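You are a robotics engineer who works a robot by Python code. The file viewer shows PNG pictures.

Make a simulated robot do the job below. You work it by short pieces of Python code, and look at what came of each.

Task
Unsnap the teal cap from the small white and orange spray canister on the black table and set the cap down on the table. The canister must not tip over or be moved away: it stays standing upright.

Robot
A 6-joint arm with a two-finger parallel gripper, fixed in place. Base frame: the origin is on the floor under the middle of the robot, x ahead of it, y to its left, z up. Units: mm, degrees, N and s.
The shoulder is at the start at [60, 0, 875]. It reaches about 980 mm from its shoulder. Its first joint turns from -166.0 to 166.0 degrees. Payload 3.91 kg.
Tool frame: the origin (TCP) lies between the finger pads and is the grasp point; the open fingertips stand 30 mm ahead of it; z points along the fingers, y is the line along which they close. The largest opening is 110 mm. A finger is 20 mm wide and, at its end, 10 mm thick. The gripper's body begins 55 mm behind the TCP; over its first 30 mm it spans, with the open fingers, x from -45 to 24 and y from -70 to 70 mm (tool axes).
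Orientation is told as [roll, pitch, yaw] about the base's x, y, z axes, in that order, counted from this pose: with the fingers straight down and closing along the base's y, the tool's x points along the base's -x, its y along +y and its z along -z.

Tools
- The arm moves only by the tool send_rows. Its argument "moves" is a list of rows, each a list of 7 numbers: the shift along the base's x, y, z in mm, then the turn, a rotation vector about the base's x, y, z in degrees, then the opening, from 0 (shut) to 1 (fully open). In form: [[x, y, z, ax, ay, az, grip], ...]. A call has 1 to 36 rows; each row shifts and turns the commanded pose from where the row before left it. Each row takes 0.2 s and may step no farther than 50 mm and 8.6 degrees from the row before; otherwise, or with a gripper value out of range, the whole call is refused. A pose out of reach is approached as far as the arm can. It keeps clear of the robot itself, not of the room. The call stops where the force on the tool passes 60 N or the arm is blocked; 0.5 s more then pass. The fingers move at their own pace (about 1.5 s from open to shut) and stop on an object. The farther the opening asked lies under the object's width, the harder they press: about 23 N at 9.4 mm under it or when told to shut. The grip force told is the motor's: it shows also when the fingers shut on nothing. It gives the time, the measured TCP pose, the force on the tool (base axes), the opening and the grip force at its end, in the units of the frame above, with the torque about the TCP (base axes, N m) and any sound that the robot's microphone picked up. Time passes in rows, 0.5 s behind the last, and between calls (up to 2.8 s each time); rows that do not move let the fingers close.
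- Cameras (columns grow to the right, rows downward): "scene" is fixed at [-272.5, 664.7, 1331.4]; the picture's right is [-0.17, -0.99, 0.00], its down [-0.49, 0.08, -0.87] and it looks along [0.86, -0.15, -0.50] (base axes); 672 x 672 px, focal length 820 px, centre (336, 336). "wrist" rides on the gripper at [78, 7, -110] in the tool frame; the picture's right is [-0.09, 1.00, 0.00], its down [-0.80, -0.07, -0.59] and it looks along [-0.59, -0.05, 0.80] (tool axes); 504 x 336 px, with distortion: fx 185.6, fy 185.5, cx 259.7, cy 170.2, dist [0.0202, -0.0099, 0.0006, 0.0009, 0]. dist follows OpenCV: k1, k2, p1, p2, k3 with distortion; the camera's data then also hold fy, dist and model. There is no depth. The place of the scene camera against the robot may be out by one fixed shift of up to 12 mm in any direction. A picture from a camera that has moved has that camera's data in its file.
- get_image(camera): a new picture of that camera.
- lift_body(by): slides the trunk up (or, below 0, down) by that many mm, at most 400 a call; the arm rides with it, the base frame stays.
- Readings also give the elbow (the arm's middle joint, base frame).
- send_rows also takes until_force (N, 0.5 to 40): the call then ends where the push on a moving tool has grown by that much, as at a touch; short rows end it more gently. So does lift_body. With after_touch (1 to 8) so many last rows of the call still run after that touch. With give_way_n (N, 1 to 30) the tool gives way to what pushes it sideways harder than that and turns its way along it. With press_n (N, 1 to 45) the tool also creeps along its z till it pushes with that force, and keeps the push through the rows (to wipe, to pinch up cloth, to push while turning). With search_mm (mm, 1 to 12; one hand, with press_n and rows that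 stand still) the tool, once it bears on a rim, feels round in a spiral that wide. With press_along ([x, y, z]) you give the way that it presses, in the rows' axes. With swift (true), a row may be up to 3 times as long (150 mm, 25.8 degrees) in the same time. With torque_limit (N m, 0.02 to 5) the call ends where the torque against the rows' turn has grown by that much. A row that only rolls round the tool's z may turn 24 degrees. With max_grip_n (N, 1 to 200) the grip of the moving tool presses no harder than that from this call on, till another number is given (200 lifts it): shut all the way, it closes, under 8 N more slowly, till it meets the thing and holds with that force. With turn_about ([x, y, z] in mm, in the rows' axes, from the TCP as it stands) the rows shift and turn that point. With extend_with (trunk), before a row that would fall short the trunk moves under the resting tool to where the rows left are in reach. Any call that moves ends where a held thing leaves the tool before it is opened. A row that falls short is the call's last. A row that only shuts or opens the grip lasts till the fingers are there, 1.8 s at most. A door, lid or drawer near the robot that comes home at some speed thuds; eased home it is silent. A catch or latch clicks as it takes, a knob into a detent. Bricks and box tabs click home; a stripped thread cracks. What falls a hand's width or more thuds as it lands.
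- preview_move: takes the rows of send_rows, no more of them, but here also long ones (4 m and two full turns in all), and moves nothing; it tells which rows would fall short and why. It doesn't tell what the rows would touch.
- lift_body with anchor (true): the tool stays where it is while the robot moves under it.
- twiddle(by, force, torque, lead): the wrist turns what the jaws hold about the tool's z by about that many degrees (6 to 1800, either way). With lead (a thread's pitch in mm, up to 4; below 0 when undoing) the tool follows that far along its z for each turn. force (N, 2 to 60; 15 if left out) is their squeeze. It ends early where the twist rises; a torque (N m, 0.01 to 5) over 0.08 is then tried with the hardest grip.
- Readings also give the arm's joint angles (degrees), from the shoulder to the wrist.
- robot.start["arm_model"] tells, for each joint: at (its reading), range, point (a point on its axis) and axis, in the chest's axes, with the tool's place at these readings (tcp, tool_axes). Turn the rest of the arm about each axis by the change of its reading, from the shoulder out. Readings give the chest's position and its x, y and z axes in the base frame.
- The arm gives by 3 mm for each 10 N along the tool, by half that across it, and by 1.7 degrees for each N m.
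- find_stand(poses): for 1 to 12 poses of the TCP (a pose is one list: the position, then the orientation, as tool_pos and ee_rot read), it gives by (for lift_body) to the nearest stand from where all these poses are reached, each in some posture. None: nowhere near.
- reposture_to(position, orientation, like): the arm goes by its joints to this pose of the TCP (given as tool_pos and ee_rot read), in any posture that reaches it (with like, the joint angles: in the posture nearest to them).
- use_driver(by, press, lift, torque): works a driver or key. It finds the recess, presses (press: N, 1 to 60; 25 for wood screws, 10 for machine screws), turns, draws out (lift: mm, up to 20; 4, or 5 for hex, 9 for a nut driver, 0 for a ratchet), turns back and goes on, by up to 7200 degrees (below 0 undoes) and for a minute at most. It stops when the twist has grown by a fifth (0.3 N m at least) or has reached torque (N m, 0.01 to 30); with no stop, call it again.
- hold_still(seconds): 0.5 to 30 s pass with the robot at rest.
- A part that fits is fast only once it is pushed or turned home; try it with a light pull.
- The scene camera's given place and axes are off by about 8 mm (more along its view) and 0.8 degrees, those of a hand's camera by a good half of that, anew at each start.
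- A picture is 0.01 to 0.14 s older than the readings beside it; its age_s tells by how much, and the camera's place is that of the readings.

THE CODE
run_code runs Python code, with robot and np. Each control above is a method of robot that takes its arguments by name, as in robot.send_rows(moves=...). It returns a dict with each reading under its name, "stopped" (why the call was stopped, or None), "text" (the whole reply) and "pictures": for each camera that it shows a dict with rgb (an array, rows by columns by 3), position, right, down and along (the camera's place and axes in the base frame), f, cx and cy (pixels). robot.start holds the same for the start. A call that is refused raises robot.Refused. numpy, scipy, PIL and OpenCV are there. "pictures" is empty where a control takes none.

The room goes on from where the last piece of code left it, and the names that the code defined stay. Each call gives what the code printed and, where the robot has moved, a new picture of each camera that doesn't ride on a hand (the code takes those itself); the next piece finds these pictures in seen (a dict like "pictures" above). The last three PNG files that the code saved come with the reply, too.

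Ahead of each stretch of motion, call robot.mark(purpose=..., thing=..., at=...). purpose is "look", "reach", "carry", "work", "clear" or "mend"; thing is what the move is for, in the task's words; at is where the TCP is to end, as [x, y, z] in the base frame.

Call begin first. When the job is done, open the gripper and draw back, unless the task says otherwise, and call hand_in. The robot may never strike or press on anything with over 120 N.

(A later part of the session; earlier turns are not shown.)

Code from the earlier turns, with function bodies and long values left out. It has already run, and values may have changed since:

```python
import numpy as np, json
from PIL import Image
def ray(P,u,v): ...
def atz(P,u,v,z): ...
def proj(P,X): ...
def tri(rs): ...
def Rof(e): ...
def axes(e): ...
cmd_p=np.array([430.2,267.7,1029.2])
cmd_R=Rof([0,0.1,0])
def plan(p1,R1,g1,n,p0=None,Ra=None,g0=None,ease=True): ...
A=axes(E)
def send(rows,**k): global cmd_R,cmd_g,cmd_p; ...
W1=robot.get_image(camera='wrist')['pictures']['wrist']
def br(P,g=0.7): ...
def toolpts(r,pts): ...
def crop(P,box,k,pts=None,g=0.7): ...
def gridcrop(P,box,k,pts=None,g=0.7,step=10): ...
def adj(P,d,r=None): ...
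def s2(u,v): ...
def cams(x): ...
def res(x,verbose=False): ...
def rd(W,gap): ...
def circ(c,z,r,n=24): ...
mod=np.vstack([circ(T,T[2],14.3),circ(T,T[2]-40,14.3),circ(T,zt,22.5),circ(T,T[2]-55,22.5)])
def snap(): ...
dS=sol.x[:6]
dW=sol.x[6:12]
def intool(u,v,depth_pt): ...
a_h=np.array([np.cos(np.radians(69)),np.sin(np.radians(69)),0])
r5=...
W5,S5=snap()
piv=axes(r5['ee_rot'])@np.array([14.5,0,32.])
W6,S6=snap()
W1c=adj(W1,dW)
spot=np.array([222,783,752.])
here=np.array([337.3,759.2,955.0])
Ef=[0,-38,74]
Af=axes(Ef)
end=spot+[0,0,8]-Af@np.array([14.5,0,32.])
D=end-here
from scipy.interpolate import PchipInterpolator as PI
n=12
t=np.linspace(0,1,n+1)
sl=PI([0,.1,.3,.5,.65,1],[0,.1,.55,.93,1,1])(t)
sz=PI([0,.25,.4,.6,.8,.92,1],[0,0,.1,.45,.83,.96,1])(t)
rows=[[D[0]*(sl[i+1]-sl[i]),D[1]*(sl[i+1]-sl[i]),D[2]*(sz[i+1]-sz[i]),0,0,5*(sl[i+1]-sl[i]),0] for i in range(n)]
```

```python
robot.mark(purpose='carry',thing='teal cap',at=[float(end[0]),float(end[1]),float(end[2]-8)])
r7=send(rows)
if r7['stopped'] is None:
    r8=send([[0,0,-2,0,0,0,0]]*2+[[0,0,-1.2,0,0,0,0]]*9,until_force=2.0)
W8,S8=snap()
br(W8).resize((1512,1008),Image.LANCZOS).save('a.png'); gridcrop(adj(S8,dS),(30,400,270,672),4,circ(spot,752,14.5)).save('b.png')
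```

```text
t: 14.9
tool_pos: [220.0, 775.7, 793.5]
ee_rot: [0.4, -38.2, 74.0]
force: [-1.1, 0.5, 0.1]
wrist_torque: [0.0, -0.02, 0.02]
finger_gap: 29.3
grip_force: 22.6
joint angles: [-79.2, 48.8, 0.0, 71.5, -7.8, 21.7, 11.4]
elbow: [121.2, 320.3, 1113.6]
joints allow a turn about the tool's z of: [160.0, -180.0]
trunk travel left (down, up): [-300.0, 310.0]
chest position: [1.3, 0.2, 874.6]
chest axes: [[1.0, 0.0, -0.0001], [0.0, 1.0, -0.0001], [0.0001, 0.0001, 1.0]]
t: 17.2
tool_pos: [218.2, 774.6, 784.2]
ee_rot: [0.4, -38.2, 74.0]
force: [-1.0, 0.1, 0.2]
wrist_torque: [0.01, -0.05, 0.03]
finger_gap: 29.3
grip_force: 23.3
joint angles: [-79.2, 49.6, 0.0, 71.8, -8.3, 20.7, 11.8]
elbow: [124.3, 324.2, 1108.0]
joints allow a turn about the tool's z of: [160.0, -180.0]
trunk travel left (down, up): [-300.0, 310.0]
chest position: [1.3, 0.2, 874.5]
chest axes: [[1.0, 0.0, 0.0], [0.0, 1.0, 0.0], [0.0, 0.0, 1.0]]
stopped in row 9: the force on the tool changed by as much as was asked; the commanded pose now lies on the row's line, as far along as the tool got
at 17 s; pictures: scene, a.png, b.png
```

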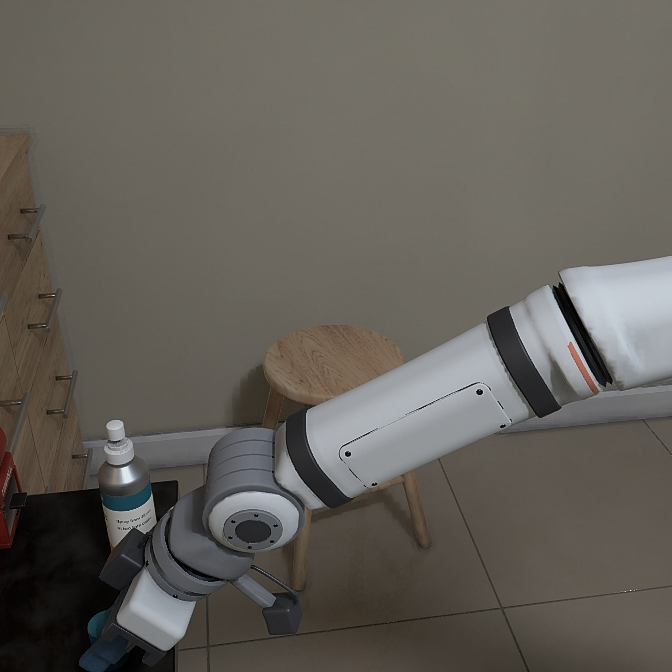

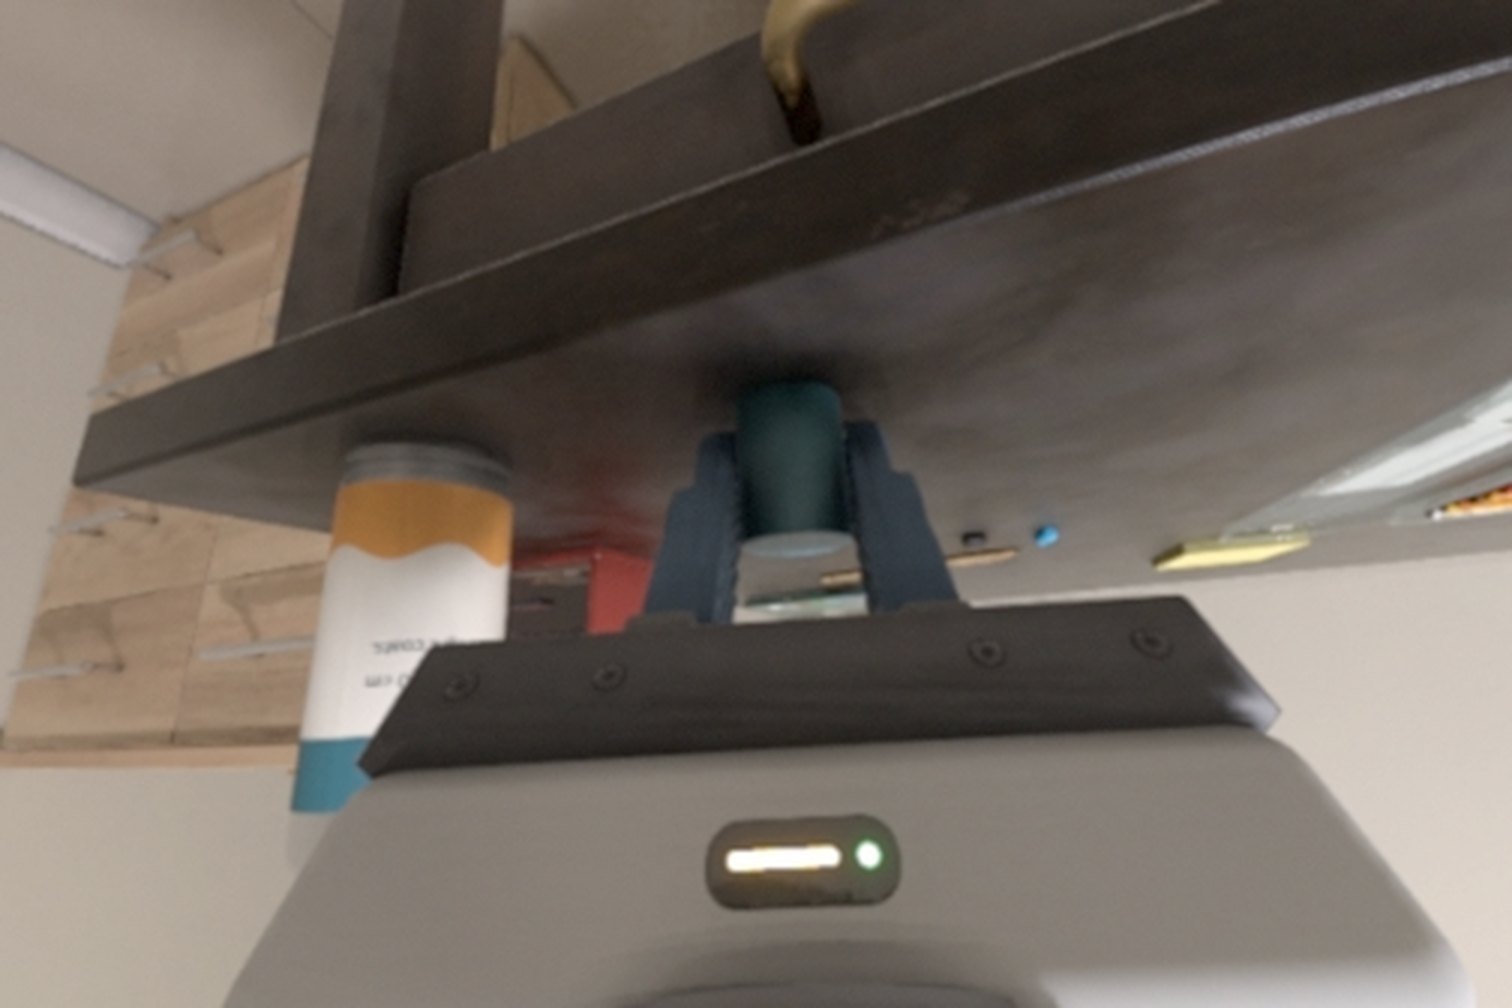

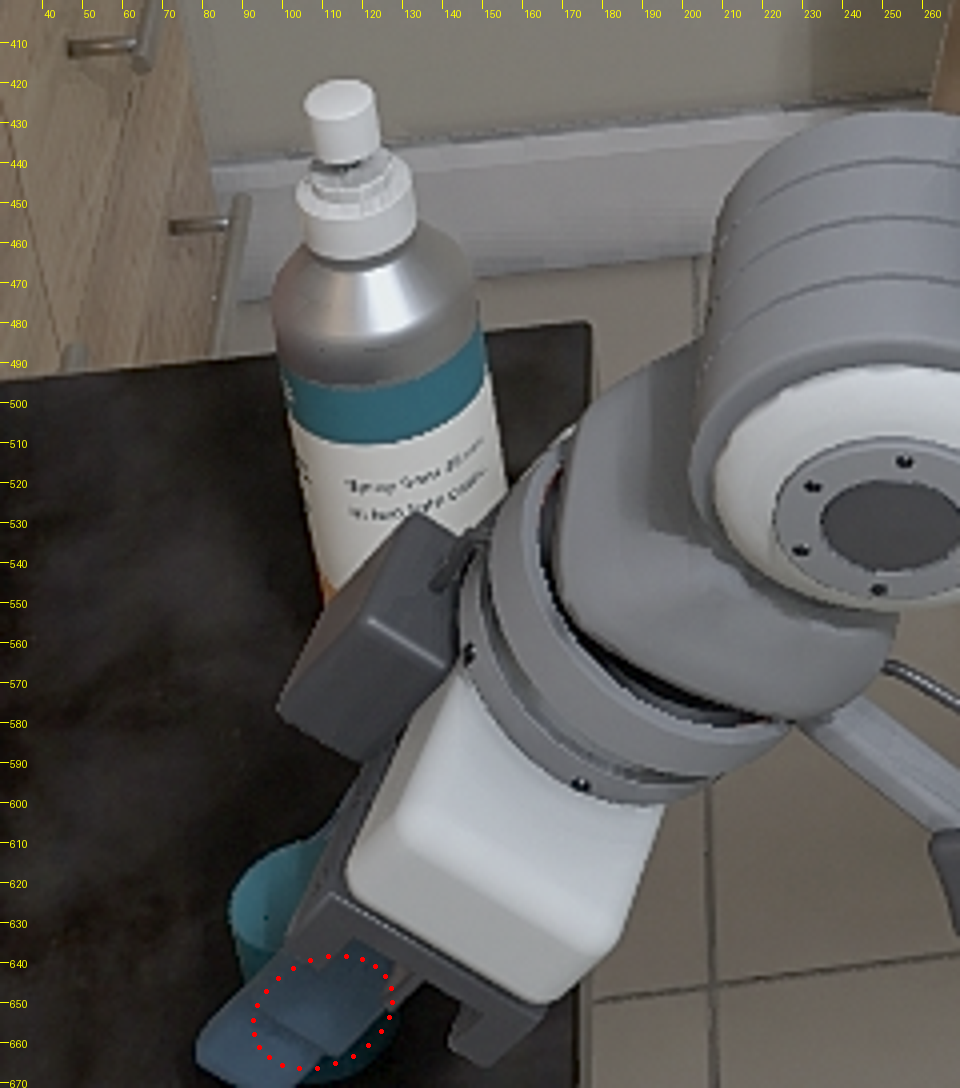

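```python
back=-Af[:,2]*150+np.array([0,0,30])
robot.mark(purpose='clear',thing='teal cap',at=[float(x) for x in np.array(r8['tool_pos'])+back])
rr=[[0,0,0,0,0,0,0.5]]+plan(cmd_p+back,cmd_R,1.0,8,g0=0.5)
r9=send(rr)
W9,S9=snap()
br(W9).resize((1512,1008),Image.LANCZOS).save('a.png'); gridcrop(adj(S9,dS),(0,400,240,672),4,mod).save('b.png')
```

```text
t: 20.0
tool_pos: [194.0, 684.3, 931.5]
ee_rot: [0.2, -37.9, 74.1]
force: [-0.8, 0.0, -0.1]
wrist_torque: [-0.04, 0.0, -0.01]
finger_gap: 109.8
grip_force: 0.1
joint angles: [-80.0, 27.6, 0.0, 86.7, -7.3, 28.1, 11.1]
elbow: [96.6, 217.2, 1211.8]
joints allow a turn about the tool's z of: [160.0, -180.0]
trunk travel left (down, up): [-300.0, 310.0]
chest position: [1.3, 0.3, 874.5]
chest axes: [[1.0, 0.0, 0.0], [0.0, 1.0, -0.0002], [0.0, 0.0002, 1.0]]
at 20 s; pictures: scene, a.png, b.png
```

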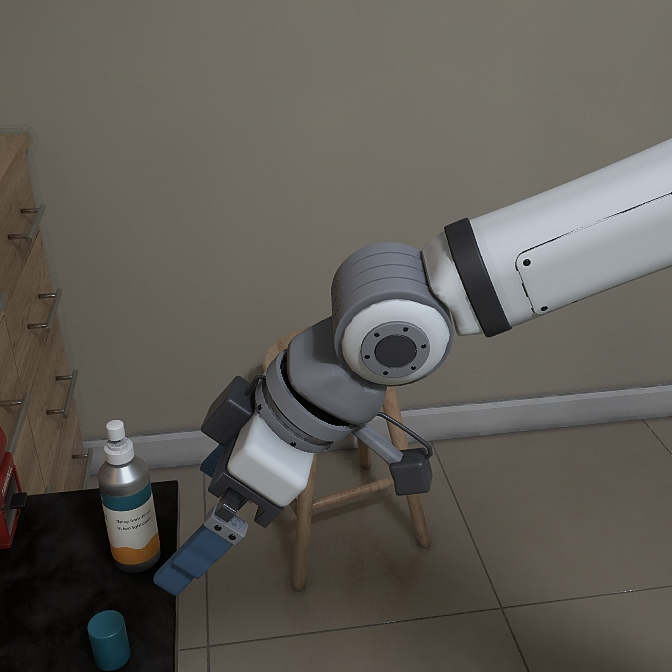

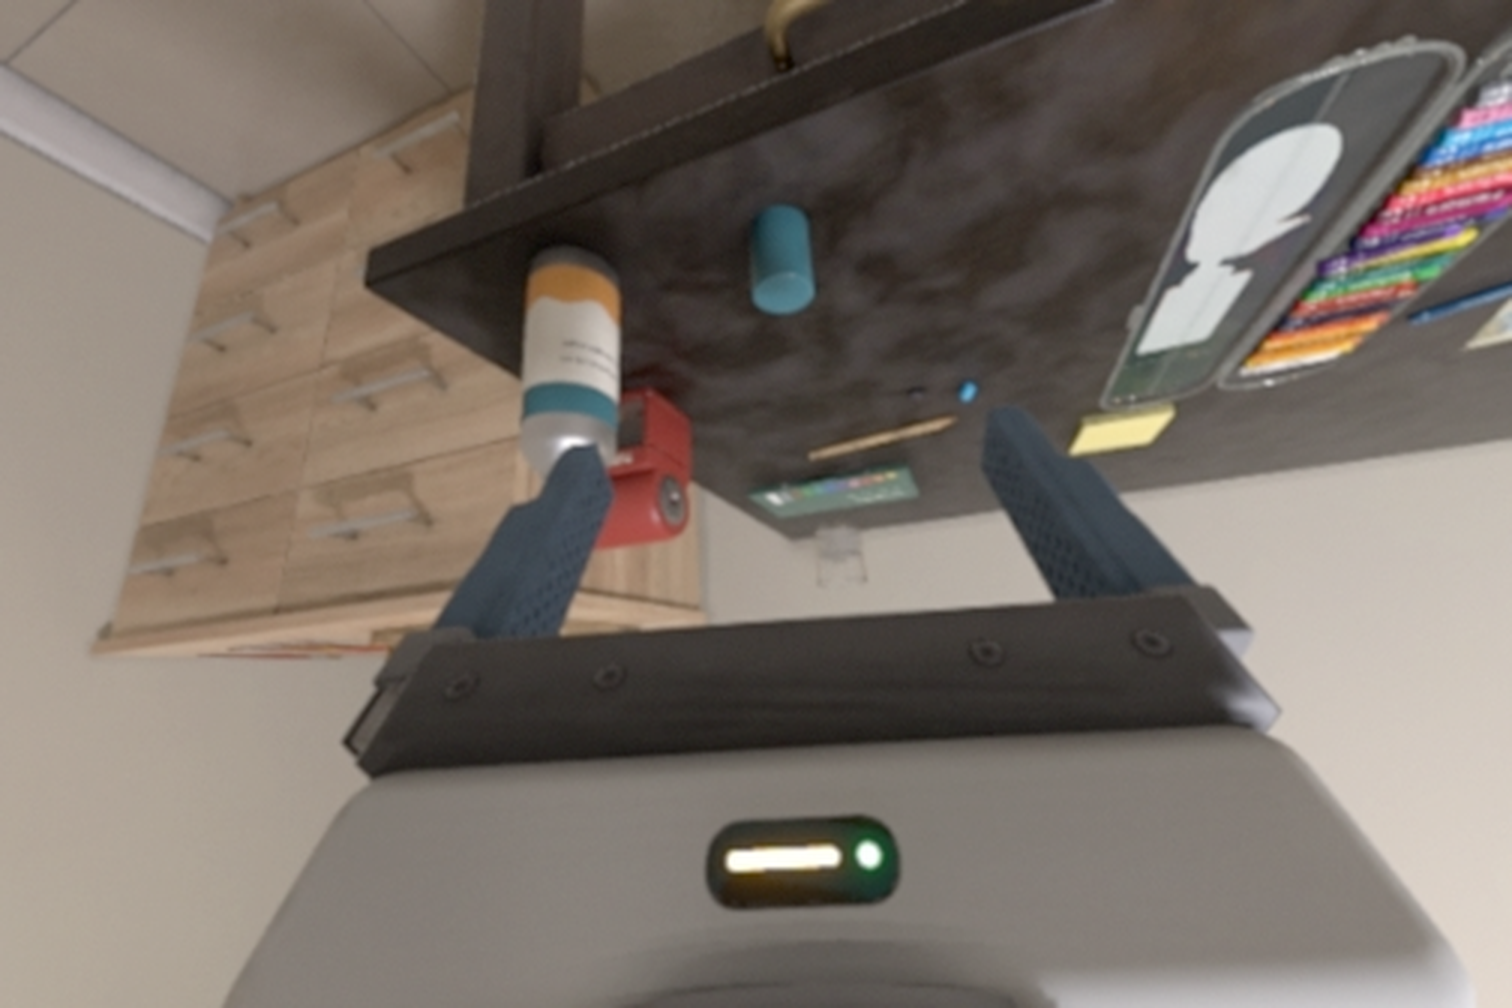

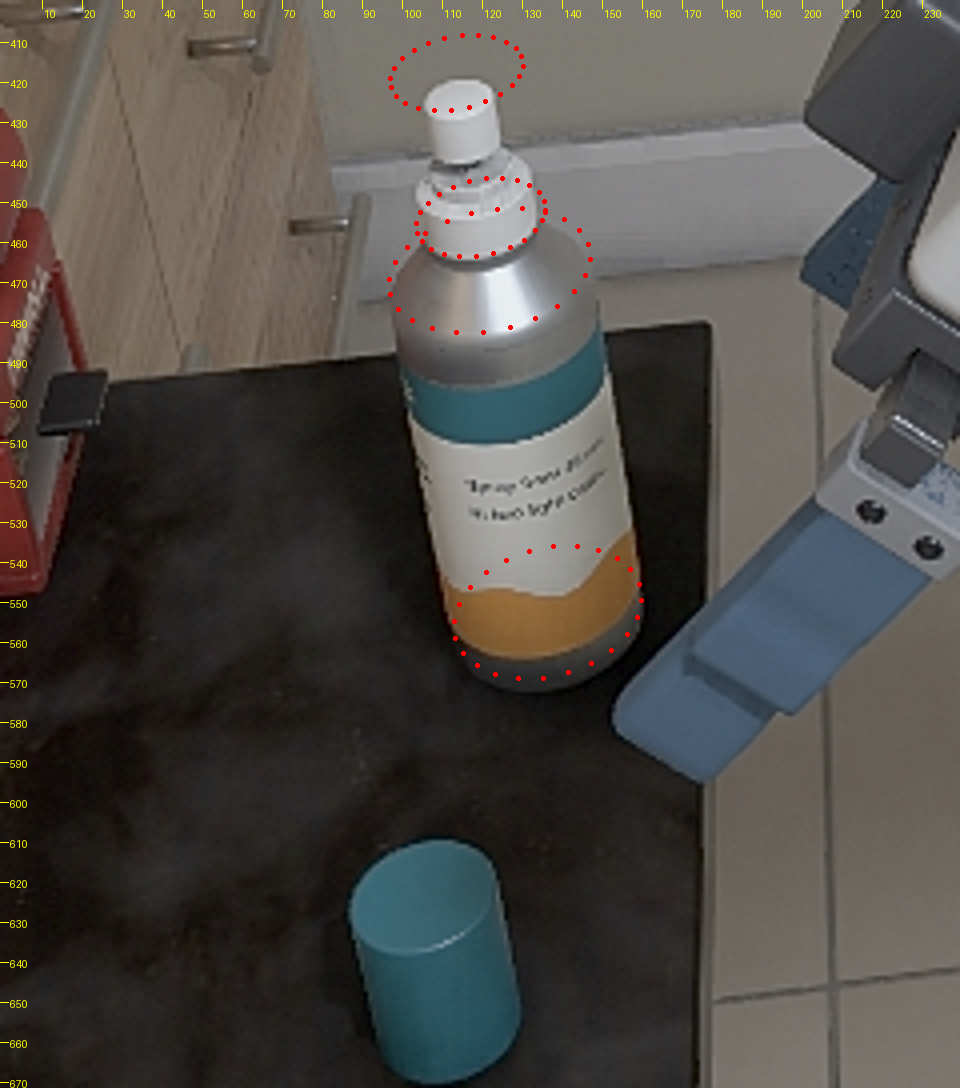

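Request:
hand_in()

```text
Handed in.
```

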